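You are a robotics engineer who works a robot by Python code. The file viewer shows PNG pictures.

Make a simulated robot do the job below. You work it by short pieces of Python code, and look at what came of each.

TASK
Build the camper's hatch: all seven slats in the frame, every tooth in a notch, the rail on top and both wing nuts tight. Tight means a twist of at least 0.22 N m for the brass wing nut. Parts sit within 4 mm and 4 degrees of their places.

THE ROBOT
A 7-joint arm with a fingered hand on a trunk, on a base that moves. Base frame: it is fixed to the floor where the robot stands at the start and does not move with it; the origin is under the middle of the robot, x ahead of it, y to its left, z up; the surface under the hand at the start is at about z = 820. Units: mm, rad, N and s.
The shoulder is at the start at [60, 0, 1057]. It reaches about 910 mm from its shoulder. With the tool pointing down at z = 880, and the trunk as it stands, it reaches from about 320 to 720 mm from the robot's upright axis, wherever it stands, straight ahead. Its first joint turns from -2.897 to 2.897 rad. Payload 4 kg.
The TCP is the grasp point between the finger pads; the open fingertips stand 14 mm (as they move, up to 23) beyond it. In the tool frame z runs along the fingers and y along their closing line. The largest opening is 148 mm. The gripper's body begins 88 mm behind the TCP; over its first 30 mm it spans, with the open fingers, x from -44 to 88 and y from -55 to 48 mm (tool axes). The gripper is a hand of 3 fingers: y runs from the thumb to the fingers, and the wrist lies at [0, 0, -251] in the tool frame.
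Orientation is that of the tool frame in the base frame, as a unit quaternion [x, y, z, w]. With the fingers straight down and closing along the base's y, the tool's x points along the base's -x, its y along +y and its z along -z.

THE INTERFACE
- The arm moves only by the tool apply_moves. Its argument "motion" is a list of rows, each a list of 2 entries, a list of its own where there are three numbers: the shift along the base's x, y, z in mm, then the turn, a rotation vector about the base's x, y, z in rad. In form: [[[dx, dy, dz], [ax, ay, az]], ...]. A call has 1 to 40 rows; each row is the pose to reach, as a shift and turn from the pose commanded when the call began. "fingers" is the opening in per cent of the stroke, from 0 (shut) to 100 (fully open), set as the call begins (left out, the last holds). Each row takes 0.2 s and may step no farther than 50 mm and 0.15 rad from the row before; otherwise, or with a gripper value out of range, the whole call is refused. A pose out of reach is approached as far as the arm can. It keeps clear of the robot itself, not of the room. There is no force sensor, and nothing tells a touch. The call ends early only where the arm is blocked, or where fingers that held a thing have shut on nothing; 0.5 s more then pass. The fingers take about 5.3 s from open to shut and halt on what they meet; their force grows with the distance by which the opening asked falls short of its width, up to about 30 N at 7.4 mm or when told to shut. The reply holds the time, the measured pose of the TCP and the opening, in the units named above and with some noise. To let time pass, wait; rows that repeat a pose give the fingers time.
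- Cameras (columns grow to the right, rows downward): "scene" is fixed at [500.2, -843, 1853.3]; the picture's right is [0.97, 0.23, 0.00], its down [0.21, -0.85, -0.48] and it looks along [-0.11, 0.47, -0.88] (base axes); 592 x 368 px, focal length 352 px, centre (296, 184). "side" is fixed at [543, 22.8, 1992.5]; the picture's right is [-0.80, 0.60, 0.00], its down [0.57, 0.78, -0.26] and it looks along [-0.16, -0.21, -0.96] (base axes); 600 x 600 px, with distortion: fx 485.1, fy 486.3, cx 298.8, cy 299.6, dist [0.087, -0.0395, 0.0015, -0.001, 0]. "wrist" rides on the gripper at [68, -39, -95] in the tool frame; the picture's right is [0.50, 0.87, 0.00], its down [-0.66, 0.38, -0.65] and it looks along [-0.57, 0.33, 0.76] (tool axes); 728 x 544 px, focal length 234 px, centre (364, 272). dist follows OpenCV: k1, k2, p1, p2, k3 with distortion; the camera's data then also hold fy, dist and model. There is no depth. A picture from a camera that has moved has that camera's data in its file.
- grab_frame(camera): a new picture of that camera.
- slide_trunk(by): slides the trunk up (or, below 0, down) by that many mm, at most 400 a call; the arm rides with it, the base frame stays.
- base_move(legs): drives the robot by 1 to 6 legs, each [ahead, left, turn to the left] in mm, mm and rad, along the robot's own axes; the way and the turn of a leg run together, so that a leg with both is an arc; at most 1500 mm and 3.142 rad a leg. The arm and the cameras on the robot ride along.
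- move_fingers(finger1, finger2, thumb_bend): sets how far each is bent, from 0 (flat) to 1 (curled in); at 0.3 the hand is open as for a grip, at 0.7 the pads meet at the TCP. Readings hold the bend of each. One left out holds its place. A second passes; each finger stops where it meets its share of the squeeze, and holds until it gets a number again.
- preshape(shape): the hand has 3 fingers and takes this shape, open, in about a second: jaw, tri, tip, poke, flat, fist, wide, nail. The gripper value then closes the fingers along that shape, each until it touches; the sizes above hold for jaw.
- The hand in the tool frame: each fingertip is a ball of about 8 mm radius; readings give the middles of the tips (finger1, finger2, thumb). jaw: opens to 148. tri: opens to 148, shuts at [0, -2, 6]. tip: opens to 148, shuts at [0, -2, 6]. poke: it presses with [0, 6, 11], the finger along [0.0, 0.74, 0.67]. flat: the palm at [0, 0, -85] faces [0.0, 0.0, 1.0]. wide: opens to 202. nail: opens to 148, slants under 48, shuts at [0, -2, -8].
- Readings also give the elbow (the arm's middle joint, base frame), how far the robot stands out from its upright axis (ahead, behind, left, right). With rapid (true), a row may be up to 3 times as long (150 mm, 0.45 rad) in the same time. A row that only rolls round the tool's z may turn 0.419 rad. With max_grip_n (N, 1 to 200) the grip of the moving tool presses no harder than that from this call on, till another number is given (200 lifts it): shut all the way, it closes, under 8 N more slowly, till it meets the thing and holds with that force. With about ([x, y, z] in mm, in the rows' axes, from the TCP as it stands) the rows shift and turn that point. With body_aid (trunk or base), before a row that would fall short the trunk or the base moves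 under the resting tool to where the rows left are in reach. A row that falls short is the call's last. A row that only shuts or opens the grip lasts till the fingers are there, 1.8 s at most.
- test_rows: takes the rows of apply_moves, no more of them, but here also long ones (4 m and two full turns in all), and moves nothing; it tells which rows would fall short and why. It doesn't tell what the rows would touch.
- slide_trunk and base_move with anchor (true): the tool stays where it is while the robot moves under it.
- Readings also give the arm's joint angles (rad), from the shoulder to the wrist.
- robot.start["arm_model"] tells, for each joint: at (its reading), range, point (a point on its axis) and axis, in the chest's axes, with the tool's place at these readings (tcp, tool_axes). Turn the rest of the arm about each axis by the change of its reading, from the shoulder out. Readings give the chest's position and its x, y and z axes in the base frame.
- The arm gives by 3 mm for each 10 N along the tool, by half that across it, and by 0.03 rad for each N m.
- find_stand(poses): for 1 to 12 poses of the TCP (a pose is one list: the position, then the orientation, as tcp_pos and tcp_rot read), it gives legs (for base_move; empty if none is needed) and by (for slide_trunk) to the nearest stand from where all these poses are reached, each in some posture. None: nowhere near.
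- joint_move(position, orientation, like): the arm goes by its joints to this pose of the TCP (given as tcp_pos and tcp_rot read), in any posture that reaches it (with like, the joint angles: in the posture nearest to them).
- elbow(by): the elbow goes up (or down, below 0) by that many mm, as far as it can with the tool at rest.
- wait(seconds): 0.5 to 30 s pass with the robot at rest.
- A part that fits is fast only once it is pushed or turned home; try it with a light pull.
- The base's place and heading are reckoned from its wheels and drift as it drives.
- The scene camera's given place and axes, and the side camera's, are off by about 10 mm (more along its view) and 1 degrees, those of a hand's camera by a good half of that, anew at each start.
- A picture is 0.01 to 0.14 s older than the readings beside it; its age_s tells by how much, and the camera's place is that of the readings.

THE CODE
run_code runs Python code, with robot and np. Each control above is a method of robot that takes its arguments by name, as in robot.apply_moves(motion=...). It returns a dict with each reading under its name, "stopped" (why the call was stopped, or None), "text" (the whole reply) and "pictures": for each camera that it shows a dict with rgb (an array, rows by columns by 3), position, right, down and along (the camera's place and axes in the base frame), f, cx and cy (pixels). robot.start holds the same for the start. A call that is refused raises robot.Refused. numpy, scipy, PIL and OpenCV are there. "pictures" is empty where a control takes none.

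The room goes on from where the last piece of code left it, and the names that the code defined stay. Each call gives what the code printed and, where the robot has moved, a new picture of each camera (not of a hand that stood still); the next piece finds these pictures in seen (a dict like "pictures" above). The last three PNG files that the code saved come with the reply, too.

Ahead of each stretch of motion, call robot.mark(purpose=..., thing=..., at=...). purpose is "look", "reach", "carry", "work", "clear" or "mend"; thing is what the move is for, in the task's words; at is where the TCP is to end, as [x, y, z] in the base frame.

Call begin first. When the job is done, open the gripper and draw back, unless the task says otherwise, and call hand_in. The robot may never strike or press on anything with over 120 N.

Request:
begin()

```text
The code runs in /workdir/runs/start0.
time: 0.0
tcp_pos: [452.7, -4.5, 1173.6]
tcp_rot: [0.0, 1.0, 0.0, -0.001]
opening: 147.8
shape: jaw
bend: [0.3, 0.3, 0.3]
fingertips: [[71.0, 40.8, 6.8], [-71.2, 41.2, 5.6], [-0.3, -81.9, 5.7]]
joint angles: [0.548, 0.117, 0.602, 1.471, -0.066, 1.573, -1.52]
elbow: [130.8, -20.1, 1386.6]
trunk travel left (down, up): [-492.0, 98.0]
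robot x, y, heading: [-0.0, 2.7, -0.003]
stands out: [536.0, 285.0, 303.0, 261.0]
chest position: [0.3, 0.2, 1057.4]
chest axes: [[1.0, 0.0, 0.0], [0.0, 1.0, -0.0001], [0.0, 0.0001, 1.0]]
at 0 s; pictures: scene, wrist, side
```

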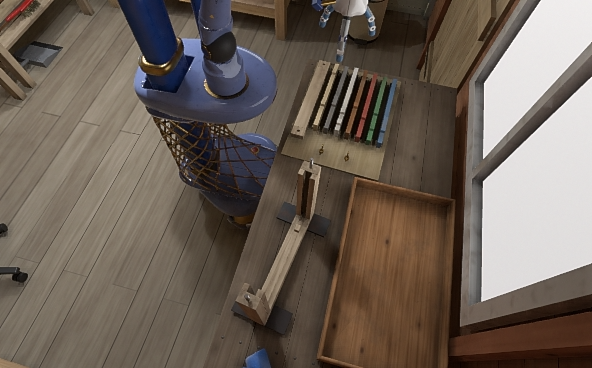

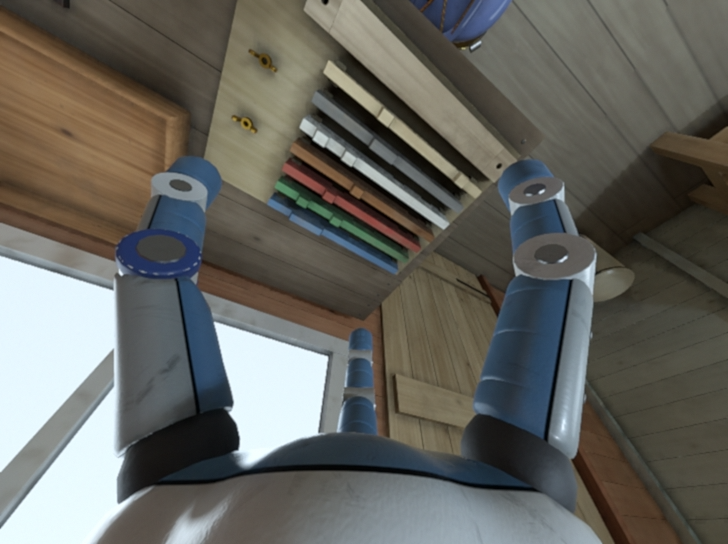

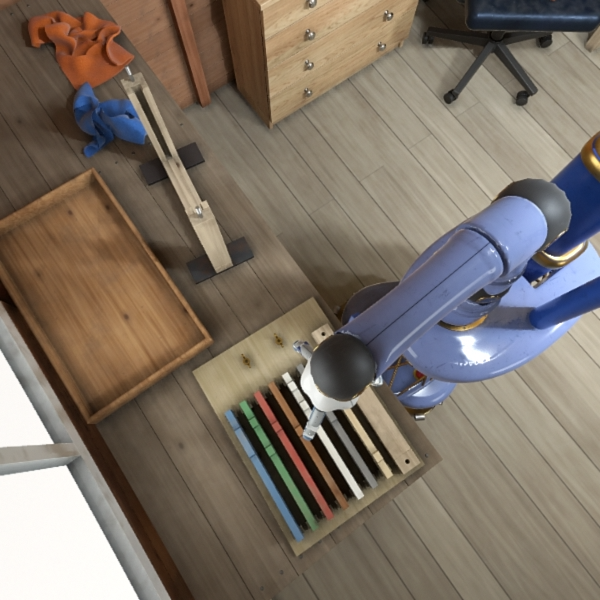

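```python
import cv2, json
from PIL import Image
S=robot.start
print({k:(v if k not in('pictures',) else None) for k,v in S.items()})
P=S['pictures']
for k,v in P.items():
    print(k,{a:b for a,b in v.items() if a!='rgb'})
def crop(pic,box,s,name,interp=cv2.INTER_CUBIC):
    im=pic['rgb'] if isinstance(pic,dict) else pic
    x0,y0,x1,y1=box
    c=np.ascontiguousarray(np.asarray(im)[y0:y1,x0:x1]).astype(np.uint8)
    c=cv2.resize(c,None,fx=s,fy=s,interpolation=interp)
    Image.fromarray(c).save(name)
crop(P['wrist'],(200,0,560,300),4,'a.png')
crop(P['side'],(180,280,440,570),5,'b.png')
crop(P['scene'],(220,40,420,350),5,'c.png')
```

```text
{'stopped': None, 'text': 'time: 0.0\ntcp_pos: [452.7, -4.5, 1173.6]\ntcp_rot: [0.0, 1.0, 0.0, -0.001]\nopening: 147.8\nshape: jaw\nbend: [0.3, 0.3, 0.3]\nfingertips: [[71.0, 40.8, 6.8], [-71.2, 41.2, 5.6], [-0.3, -81.9, 5.7]]\njoint angles: [0.548, 0.117, 0.602, 1.471, -0.066, 1.573, -1.52]\nelbow: [130.8, -20.1, 1386.6]\ntrunk travel left (down, up): [-492.0, 98.0]\nrobot x, y, heading: [-0.0, 2.7, -0.003]\nstands out: [536.0, 285.0, 303.0, 261.0]\nchest position: [0.3, 0.2, 1057.4]\nchest axes: [[1.0, 0.0, 0.0], [0.0, 1.0, -0.0001], [0.0, 0.0001, 1.0]]', 'time': 0.0, 'tcp_pos': [452.7, -4.5, 1173.6], 'tcp_rot': [0.0, 1.0, 0.0, -0.001], 'opening': 147.8, 'shape': 'jaw', 'bend': [0.3, 0.3, 0.3], 'fingertips': [[71.0, 40.8, 6.8], [-71.2, 41.2, 5.6], [-0.3, -81.9, 5.7]], 'joint angles': [0.548, 0.117, 0.602, 1.471, -0.066, 1.573, -1.52], 'elbow': [130.8, -20.1, 1386.6], 'trunk travel left (down, up)': [-492.0, 98.0], 'robot x, y, heading': [-0.0, 2.7, -0.003], 'stands out': [536.0, 285.0, 303.0, 261.0], 'chest position': [0.3, 0.2, 1057.4], 'chest axes': [[1.0, 0.0, 0.0], [0.0, 1.0, -0.0001], [0.0, 0.0001, 1.0]], 'pictures': None, 'arm_model':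 {'at': [0.54856, 0.11729, 0.60144, 1.47131, -0.06597, 1.57289, -1.52071], 'range': [[-2.86234, 2.86234], [-1.46608, 2.05949], [-2.56563, 2.56563], [0.03491, 2.56563], [-2.86234, 2.86234], [-2.00713, 2.00713], [-3.00197, 3.00197]], 'point': [[60.0, -0.1, -161.7], [60.0, -0.1, 0.2], [70.0, -6.2, 100.5], [129.8, -18.6, 331.0], [233.2, -15.9, 367.7], [452.9, -5.0, 368.3], [452.9, -5.0, 298.3]], 'axis': [[0.0, 0.0001, -1.0], [0.5214, 0.8533, 0.0001], [0.0998, -0.0611, 0.9931], [-0.0496, 0.9966, 0.0663], [0.9988, 0.0495, 0.0027], [-0.0495, 0.9988, 0.0004], [0.0006, 0.0005, -1.0]], 'slides': [False, False, False, False, False, False, False], 'tcp': [453.0, -4.9, 117.6], 'tool_axes': [[-1.0, 0.0005, -0.0006], [0.0005, 1.0, 0.0005], [0.0006, 0.0005, -1.0]]}}
scene {'position': array([ 500.2, -843. , 1853.3]), 'right': array([0.9721, 0.2344, 0.    ]), 'down': array([ 0.2053, -0.8516, -0.4823]), 'along': array([-0.1131,  0.4689, -0.876 ]), 'f': 352.2, 'cx': 296.0, 'cy': 184.0, 'age_s': 0.11}
wrist {'position': array([ 388.3,  -44.5, 1269.5]), 'right': array([-0.4997,  0.8662, -0.    ]), 'down': array([0.6545, 0.3776, 0.6551]), 'along': array([ 0.5674,  0.3273, -0.7556]), 'f': 234.0, 'cx': 364.0, 'cy': 272.0, 'age_s': 0.022}
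side {'position': array([ 543. ,   22.8, 1992.5]), 'right': array([-0.8036,  0.5952,  0.    ]), 'down': array([ 0.5744,  0.7754, -0.2623]), 'along': array([-0.1561, -0.2108, -0.965 ]), 'f': 485.1, 'cx': 298.8, 'cy': 299.6, 'fy': 486.3, 'dist': array([ 0.087 , -0.0395,  0.0015, -0.001 ,  0.    ]), 'model': 'radial', 'age_s': 0.088}
at 0 s; pictures: a.png, b.png, c.png
```

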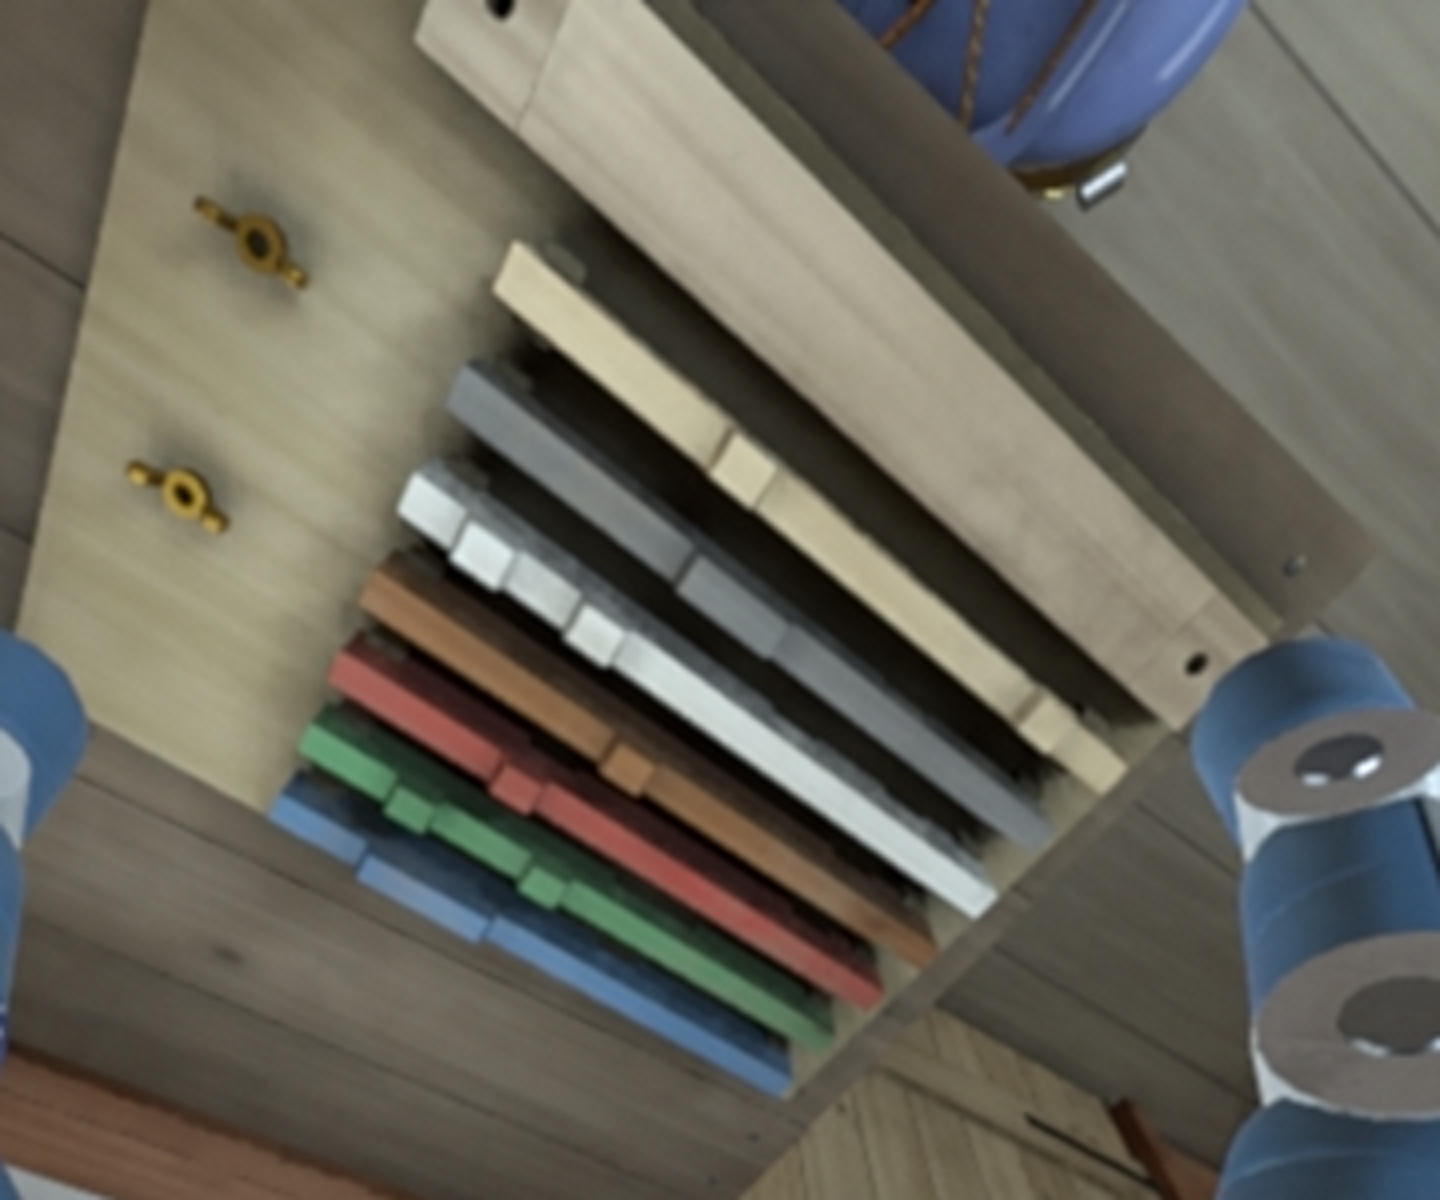

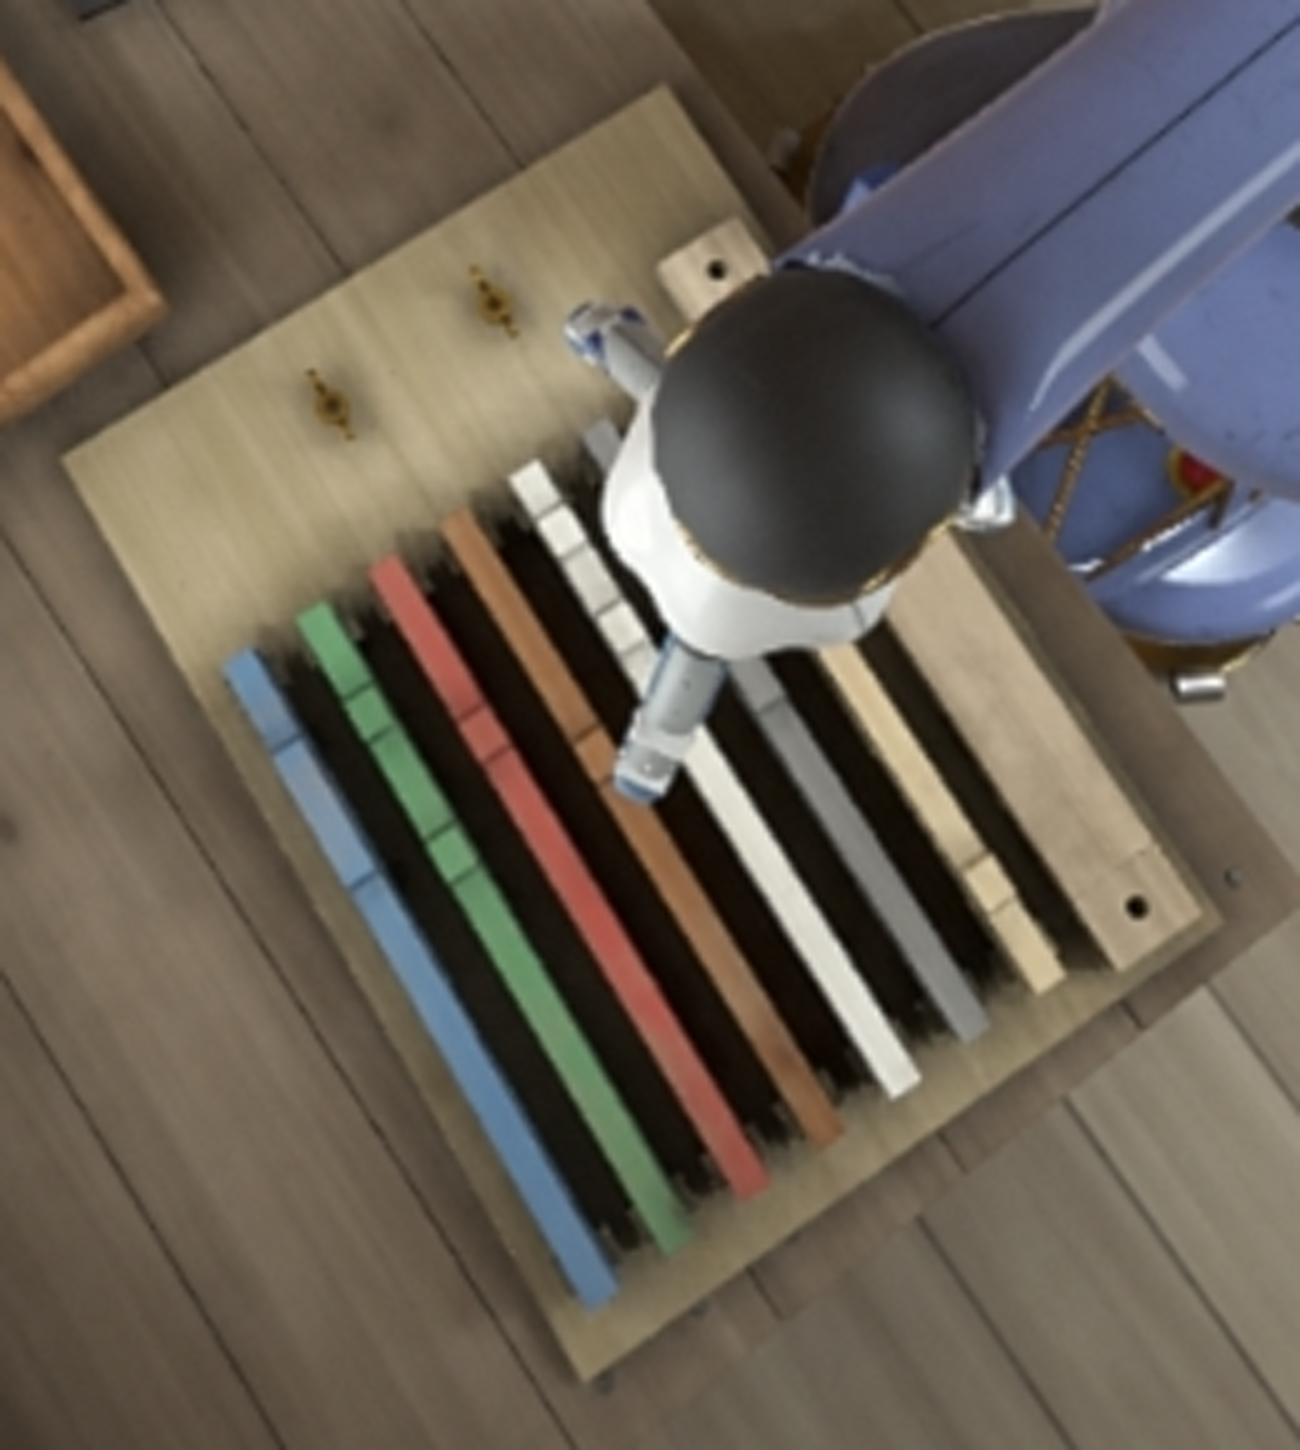

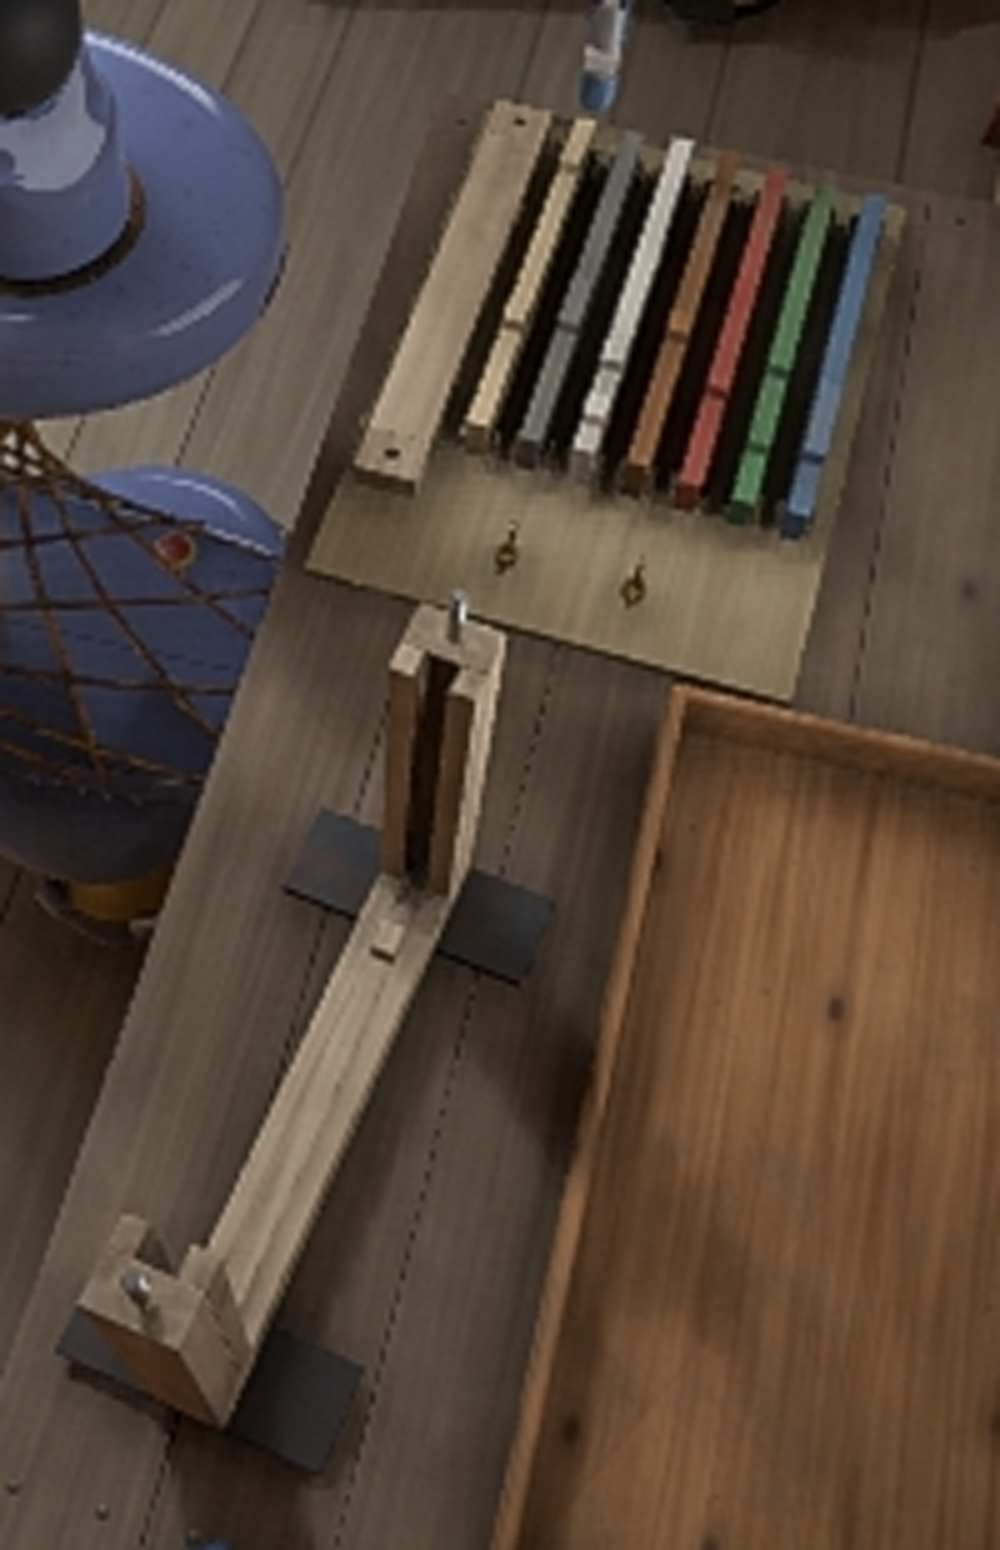

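```python
def grab(cam,n=8):
    acc=None;ps=[]
    for i in range(n):
        r=robot.grab_frame(camera=cam)
        p=r['pictures'][cam]; ps.append(p)
        a=np.asarray(p['rgb']).astype(np.float32)
        acc=a if acc is None else acc+a
    q=dict(ps[-1]); q['rgb']=acc/n
    for k in ('position','right','down','along'):
        q[k]=np.mean([p[k] for p in ps],0)
    q['last']={k:v for k,v in r.items() if k!='pictures'}
    return q
import time
t=time.time()
W0=grab('wrist',16); SC0=grab('scene',16); SD0=grab('side',16)
print(time.time()-t, W0['last'], W0['position'])
def crop(pic,box,s,name,gamma=1.0,interp=cv2.INTER_CUBIC):
    im=pic['rgb'] if isinstance(pic,dict) else pic
    x0,y0,x1,y1=box
    c=np.ascontiguousarray(np.asarray(im)[y0:y1,x0:x1]).astype(np.float32)
    c=255*(np.clip(c,0,255)/255)**gamma
    c=cv2.resize(c,None,fx=s,fy=s,interpolation=interp)
    Image.fromarray(np.clip(c,0,255).astype(np.uint8)).save(name)
crop(W0,(260,50,500,290),6,'a.png',0.5)
crop(SD0,(100,50,280,300),6,'b.png',0.8)
crop(SC0,(280,50,410,170),10,'c.png',0.5)
```

```text
13.048076152801514 {'stopped': None, 'text': 'taken', 'taken': ''} [ 388.3  -44.5 1269.5]
at 0 s; pictures: a.png, b.png, c.png
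```

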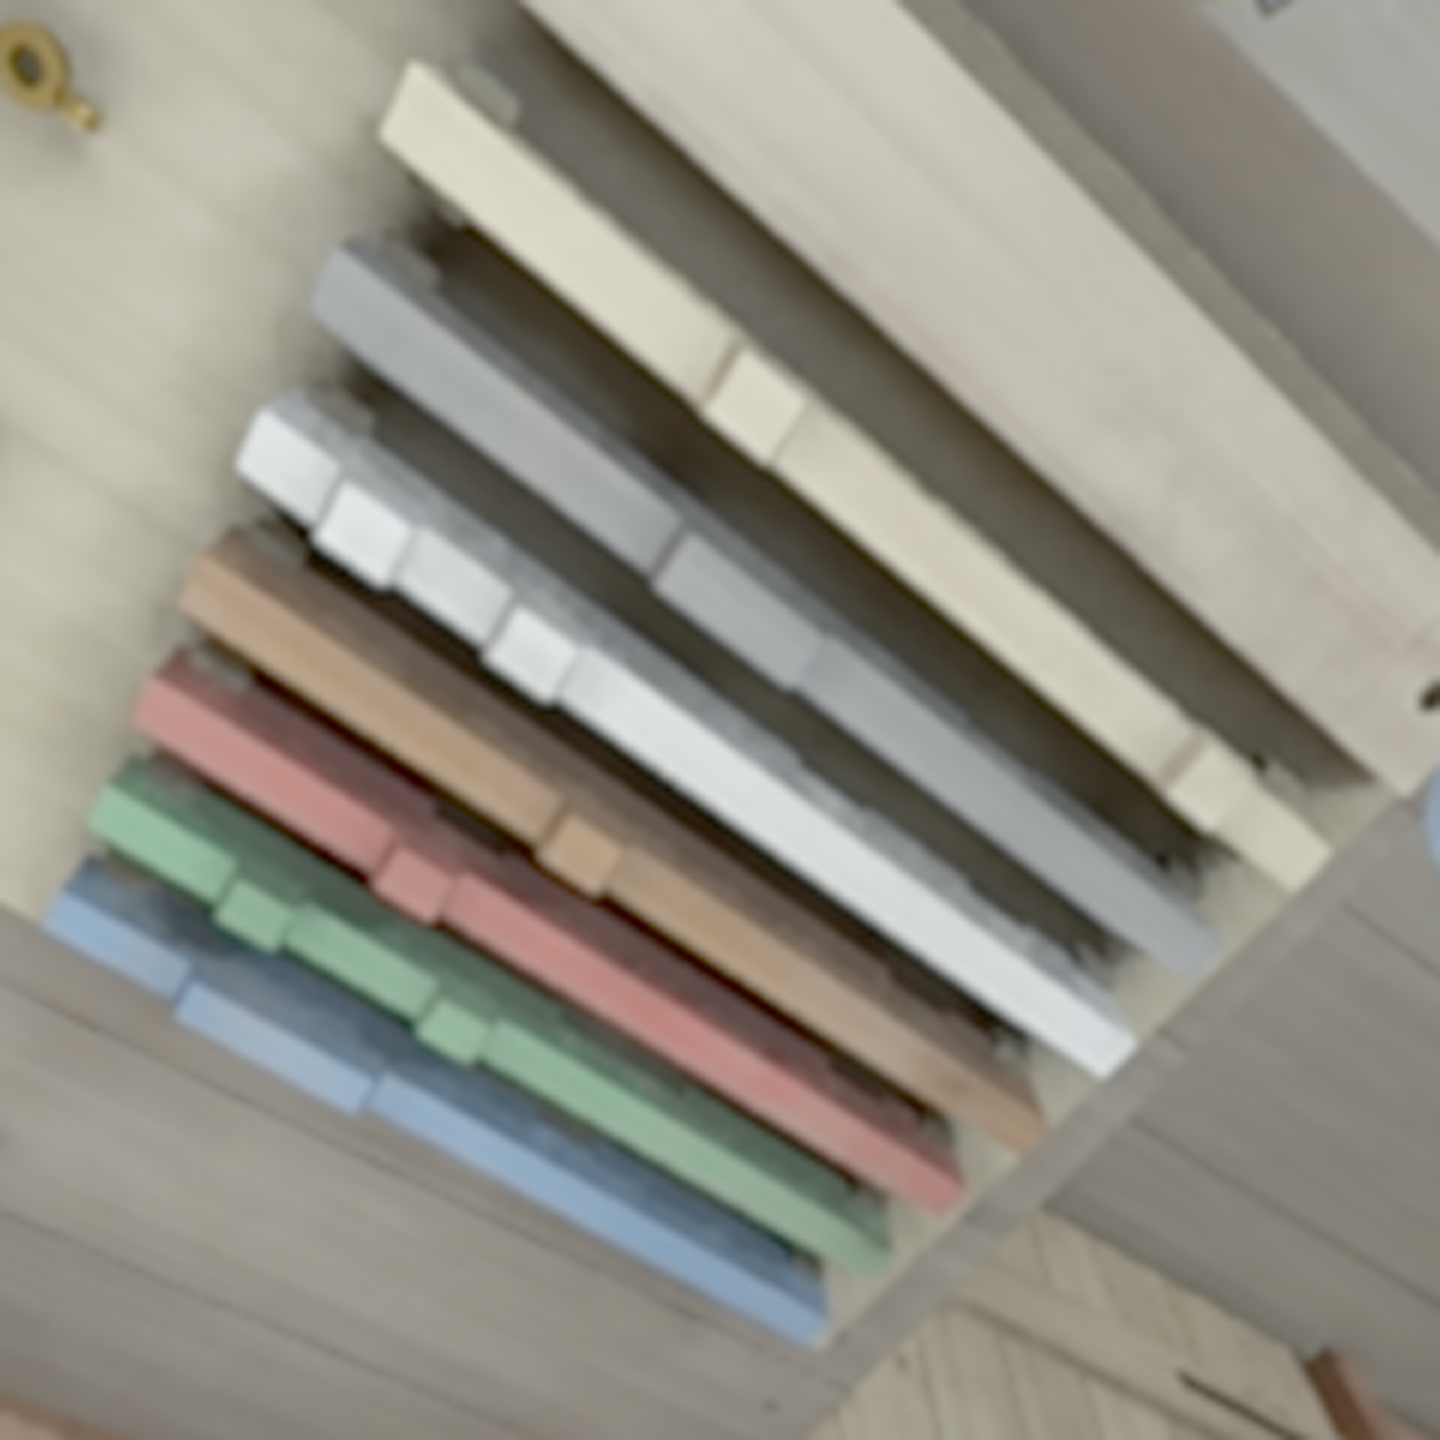

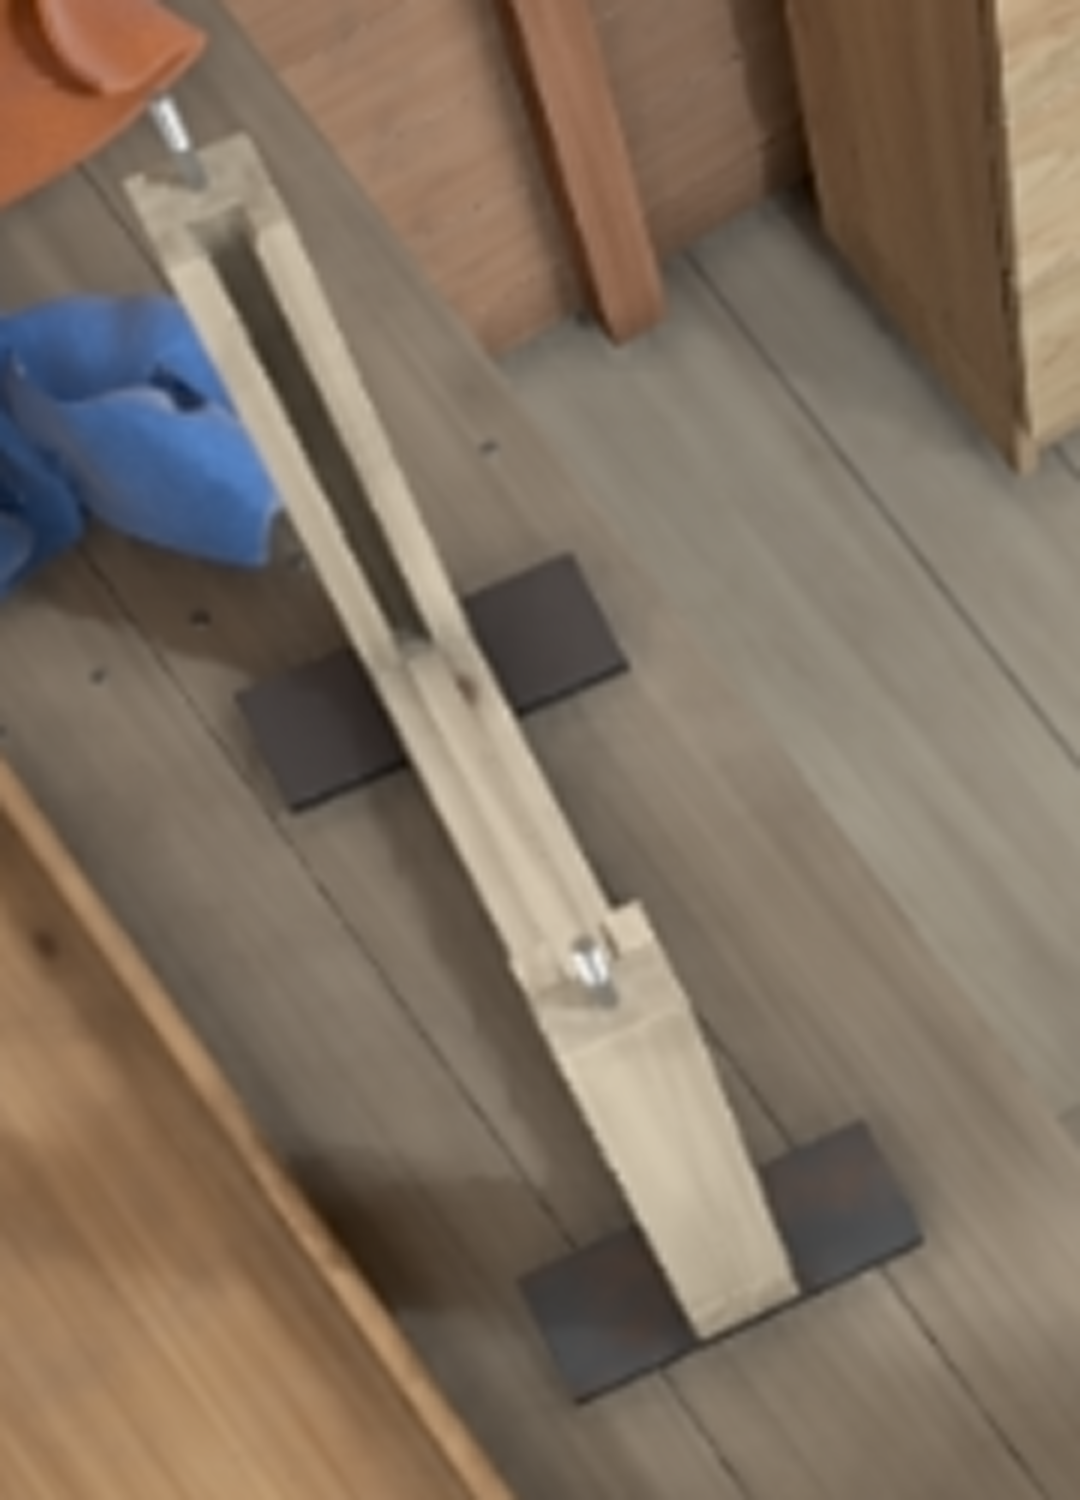

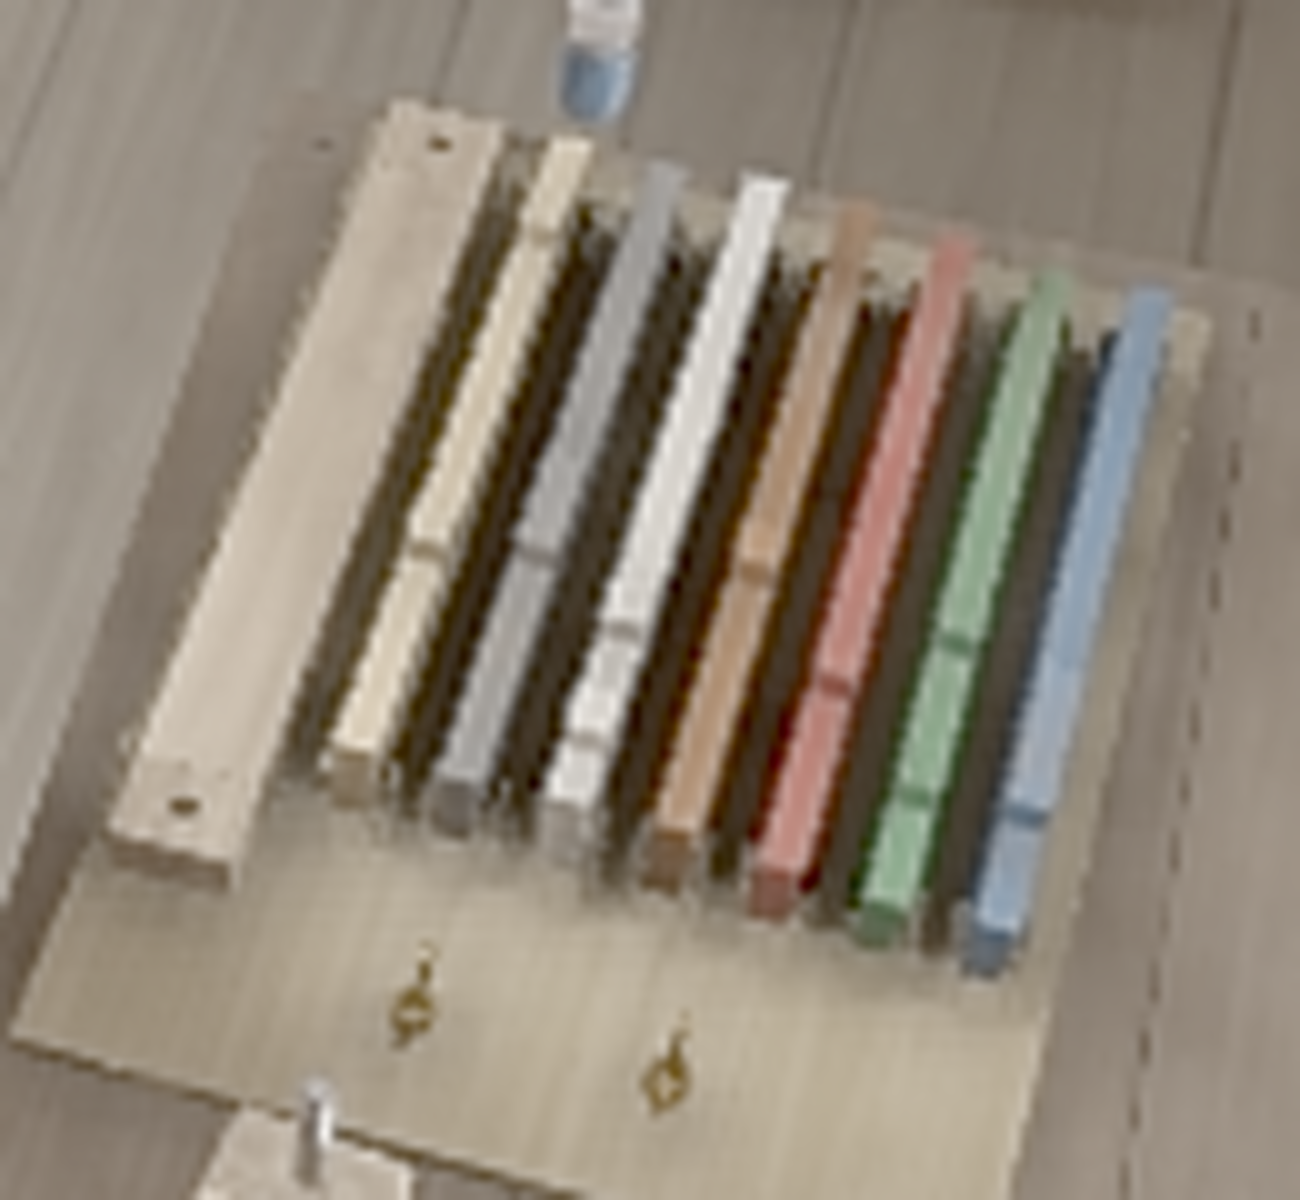

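```python
from scipy.spatial.transform import Rotation as Rot
from scipy.optimize import least_squares
def camR(p): 
    M=np.array([p['right'],p['down'],p['along']],float)
    U,_,Vt=np.linalg.svd(M); return U@Vt
def Kof(p): return np.array([[p['f'],0,p['cx']],[0,p.get('fy',p['f']),p['cy']],[0,0,1.]])
def proj(p,X):
    X=np.atleast_2d(np.asarray(X,float)); Y=(X-p['position'])@camR(p).T
    x=Y[:,0]/Y[:,2];y=Y[:,1]/Y[:,2]
    if 'dist' in p:
        k1,k2,p1,p2,k3=p['dist'];r2=x*x+y*y;g=1+k1*r2+k2*r2*r2+k3*r2**3
        x,y=x*g+2*p1*x*y+p2*(r2+2*x*x), y*g+p1*(r2+2*y*y)+2*p2*x*y
    return np.c_[p['f']*x+p['cx'],p.get('fy',p['f'])*y+p['cy']]
def ray(p,uv):
    uv=np.asarray(uv,float).reshape(-1,1,2)
    n=cv2.undistortPoints(uv,Kof(p),np.asarray(p.get('dist',np.zeros(5)),float)).reshape(-1,2)
    d=np.c_[n,np.ones(len(n))]@camR(p); return d/np.linalg.norm(d,axis=1)[:,None]
def onz(p,uv,z):
    d=ray(p,uv); t=(z-p['position'][2])/d[:,2]; return (p['position']+d*t[:,None]).squeeze()
def tri(obs):
    A=np.zeros((3,3));b=np.zeros(3)
    for p,uv in obs:
        d=ray(p,uv)[0];M=np.eye(3)-np.outer(d,d);A+=M;b+=M@p['position']
    X=np.linalg.solve(A,b)
    return X,[np.round(proj(p,X)[0]-uv,1) for p,uv in obs]
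# continuous pixel coords (pixel centre = i+0.5)
def cp(x0,y0,s): return lambda u,v: np.array([x0+u/s,y0+v/s])
w=cp(200,0,4); sd=cp(180,280,5); sc=cp(220,40,5); sd2=cp(100,50,6); sc2=cp(280,50,10)
pts={
'holeA':[(W0,w(501,6)),(SD0,sd(716,270)),(SC0,sc2(184,805))],
'holeB':[(W0,w(1197,663)),(SD0,sd(1137,906)),(SC0,sc2(440,143))],
'nut1':[(W0,w(259,243)),(SD0,sd(494,303)),(SC0,sc2(413,1010))],
'nut2':[(W0,w(185,494)),(SD0,sd(331,405)),(SC0,sc2(667,1079))],
'studN':[(SD0,sd2(588,950)),(SC0,sc(459,596))],
'studF':[(SD0,sd2(162,103)),(SC0,sc(134,1281))],
'footN1':[(SD0,sd2(922,1237)),(SC0,sc(322,811))],
'footN2':[(SD0,sd2(578,1398)),(SC0,sc(553,905))],
'footF1':[(SD0,sd2(571,553)),(SC0,sc(58,1350))],
'footF2':[(SD0,sd2(237,695)),(SC0,sc(314,1472))],
'board1':[(SD0,sd(666,85)),(SC0,sc(305,568))],
'board2':[(SD0,sd(63,460)),(SC0,sc(792,700))],
'whiteA':[(W0,w(408,492)),(SD0,sd(525,469)),(SC0,sc2(571,802))],
'whiteB':[(W0,w(986,906)),(SD0,sd(906,1088)),(SC0,sc2(768,178))],
}
for k,o in pts.items():
    X,e=tri(o);print(k,X.round(1),e)
```

```text
holeA [ 353.4 -115.6  878. ] [array([ -2.1, -12.9]), array([ 5.6, -1.7]), array([5.7, 1.4])]
holeB [376.3 202.8 887.3] [array([6.7, 0. ]), array([ 3.7, -5.6]), array([4.5, 2.3])]
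nut1 [ 442.9 -166.8  858.6] [array([-4.2, -5.8]), array([ 6.3, -1.7]), array([5. , 1.2])]
nut2 [ 530.5 -173.   856.7] [array([-4. , -2.3]), array([ 7.2, -1.9]), array([4.8, 1.2])]
studN [ 443.9 -406.8 1171. ] [array([ 5.2, -3.7]), array([4.9, 1.3])]
studF [ 389.9 -734.6 1174.9] [array([ 4.2, -3.3]), array([5.4, 1.5])]
footN1 [ 367.2 -382.5  856.9] [array([ 5. , -3.8]), array([4.8, 1.3])]
footN2 [ 519.8 -408.9  853.1] [array([ 5.3, -3.5]), array([4.9, 1.1])]
footF1 [ 309.9 -728.6  863.9] [array([ 4.2, -3.6]), array([5.3, 1.4])]
footF2 [ 460.4 -754.7  861.6] [array([ 5.5, -3.6]), array([6.3, 1.7])]
board1 [ 311.4 -210.2  859. ] [array([ 5.1, -4.2]), array([4.6, 1.3])]
board2 [ 644.3 -231.7  856.5] [array([ 6. , -3.8]), array([4.9, 0.8])]
whiteA [478.4 -93.8 893.2] [array([-2.3, -2.1]), array([ 6.1, -2.6]), array([4.4, 0.9])]
whiteB [499.1 198.2 901.6] [array([3.7, 2.7]), array([ 4.8, -6.4]), array([3.9, 2.2])]
at 0 s; pictures: none, as the robot has not moved
```

```python
def warp(p,O,U,V,nu,nv,interp=cv2.INTER_CUBIC):
    # image[j,i] = sample at O + (i+.5)*U + (j+.5)*V
    i,j=np.meshgrid(np.arange(nu)+.5,np.arange(nv)+.5)
    X=np.asarray(O,float)+i[...,None]*np.asarray(U,float)+j[...,None]*np.asarray(V,float)
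    uv=proj(p,X.reshape(-1,3)).reshape(nv,nu,2).astype(np.float32)-0.5
    return cv2.remap(np.asarray(p['rgb']).astype(np.float32),uv[...,0],uv[...,1],interp)
def save(im,name,gamma=1.0):
    Image.fromarray(np.clip(255*(np.clip(im,0,255)/255)**gamma,0,255).astype(np.uint8)).save(name)
w2=cp(260,50,6)
# top-face corners: A end near, A end far, B end near, B end far (near = robot side)
C={'cream':[(414,62),(378,132),(1330,850),(1292,890)],
'grey':[(340,250),(309,310),(1218,940),(1188,975)],
'white':[(265,408),(235,466),(1137,1045),(1105,1079)],
'brown':[(202,556),(178,606),(1046,1123),(1020,1152)],
'red':[(152,680),(130,723),(965,1192),(940,1218)],
'green':[(106,790),(87,828),(890,1255),(868,1278)],
'blue':[(62,892),(43,925),(828,1325),(808,1347)]}
for k,v in C.items():
    X=onz(W0,[w2(*q) for q in v],860)
    print(k,X[:,:2].round(1).tolist(), np.linalg.norm(X[0]-X[2]).round(1),np.linalg.norm(X[0]-X[1]).round(1),np.linalg.norm(X[3]-X[2]).round(1), np.degrees(np.arctan2(*(X[2]+X[3]-X[0]-X[1])[:2])).round(2))
im=warp(W0,[680,260,860],[0,-1/3,0],[-1/3,0,0],1500,1200)
save(im,'a.png',0.5)
```

```text
cream [[403.5, -88.2], [418.1, -90.3], [426.5, 220.0], [440.9, 219.7]] 309.0 14.7 14.4 4.24
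grey [[441.6, -89.6], [455.8, -91.6], [463.9, 212.2], [477.2, 212.7]] 302.7 14.3 13.3 4.13
white [[479.6, -93.7], [495.0, -95.9], [503.9, 216.4], [518.7, 216.1]] 311.0 15.6 14.9 4.42
brown [[518.7, -96.4], [533.4, -98.0], [541.8, 210.6], [555.4, 210.7]] 307.9 14.8 13.6 4.19
red [[555.0, -98.3], [569.2, -100.1], [578.2, 204.9], [591.7, 204.4]] 304.1 14.3 13.5 4.3
green [[591.0, -100.5], [604.7, -102.2], [614.3, 199.0], [627.1, 198.5]] 300.5 13.8 12.8 4.36
blue [[627.9, -103.2], [641.4, -105.4], [653.5, 199.0], [666.7, 198.9]] 303.3 13.7 13.1 4.79
at 0 s; pictures: a.png
```

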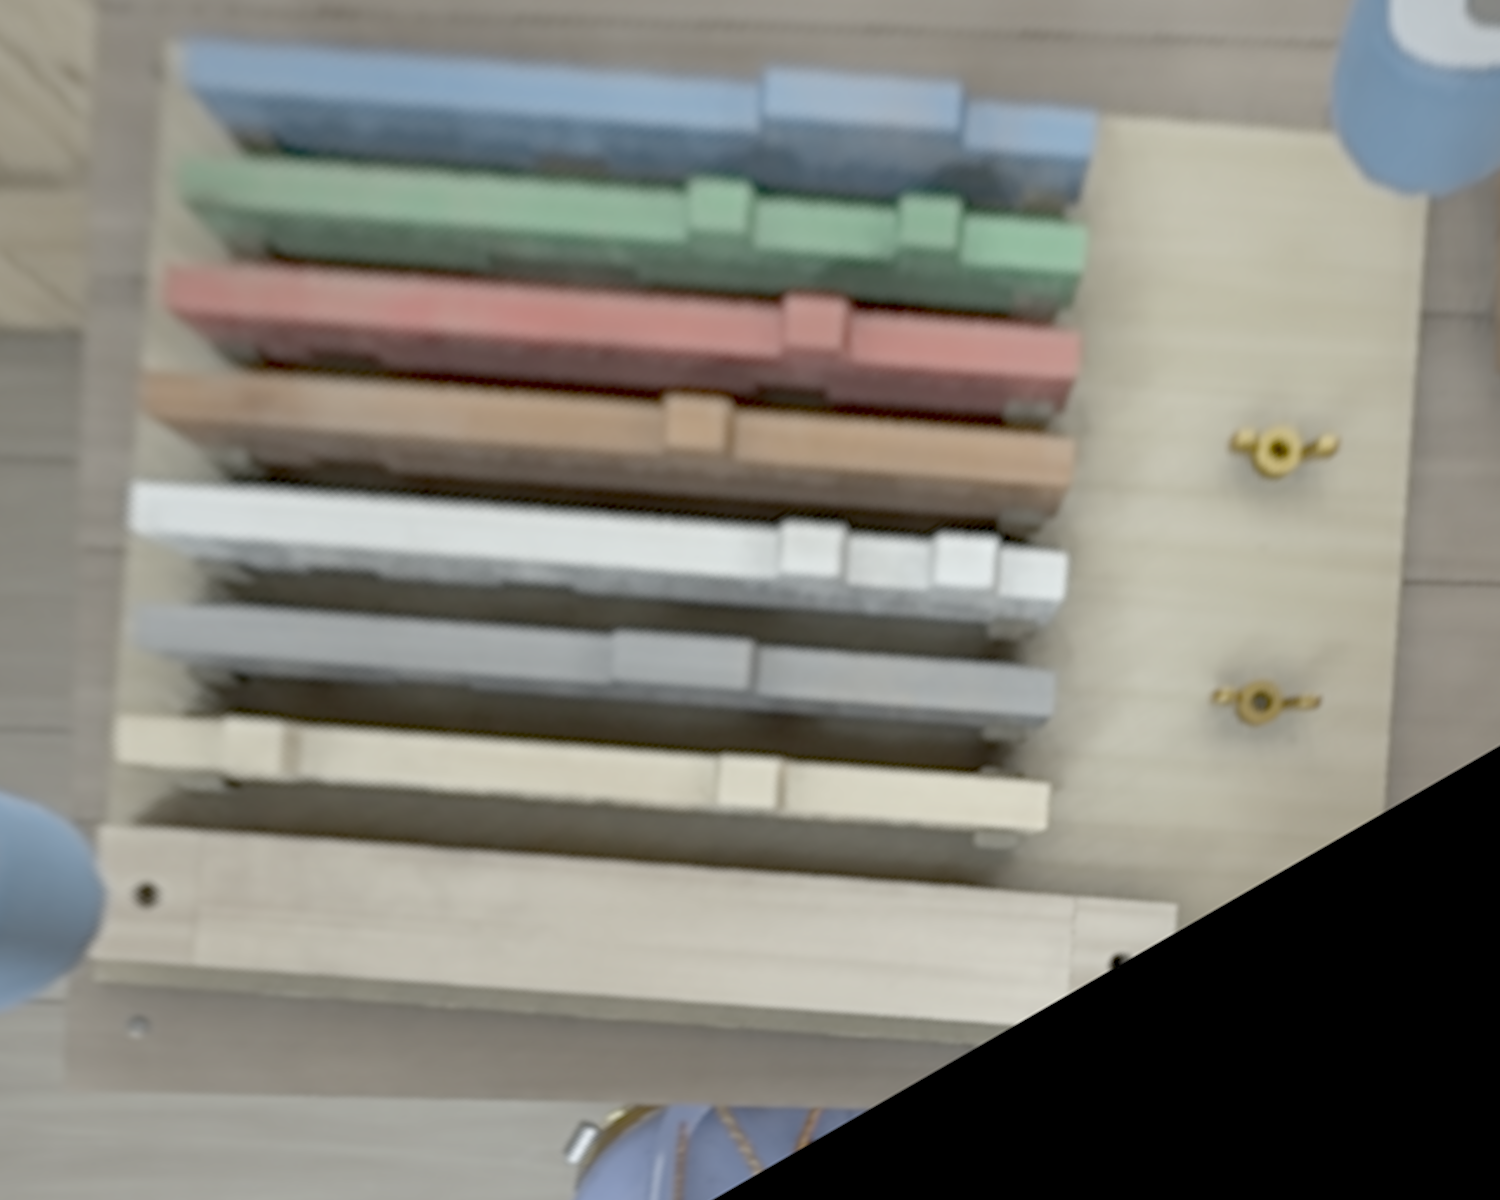

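```python
rows=[]
for k,v in C.items():
    X=onz(W0,[w2(*q) for q in v],860)
    L=np.linalg.norm((X[0]+X[1]-X[2]-X[3])/2)
    z=W0['position'][2]-(W0['position'][2]-860)*300/L
    X=onz(W0,[w2(*q) for q in v],z)
    u=(X[2]-X[0]);u/=np.linalg.norm(u)
    print(k,round(z,1),X.mean(0).round(1))
    s=4
    im=warp(W0,X[0]-10*u+[0,0,14],u/s,[0,0,-1/3],330*s,70*3)
    im=np.clip(im,0,255)
    g=np.clip(255*(im/np.percentile(im[60:170],97))**0.7,0,255).astype(np.uint8).copy()
    for t in range(0,301,10):
        cv2.line(g,((t+10)*s,200),((t+10)*s,210 if t%50 else 190),(255,255,0),1)
    cv2.putText(g,k,(5,15),0,0.6,(255,0,255),2)
    rows.append(g)
Image.fromarray(np.vstack(rows)).save('a.png')
crop(SC0,(270,150,340,250),14,'b.png',0.8)
```

```text
cream 873.1 [421.2  61.8 873.1]
grey 865.3 [458.7  59.6 865.3]
white 875.7 [495.   56.7 875.7]
brown 871.6 [533.1  53.9 871.6]
red 866.4 [570.7  51.2 866.4]
green 861.4 [608.6  48.4 861.4]
blue 865.8 [643.7  46.  865.8]
at 0 s; pictures: a.png, b.png
```

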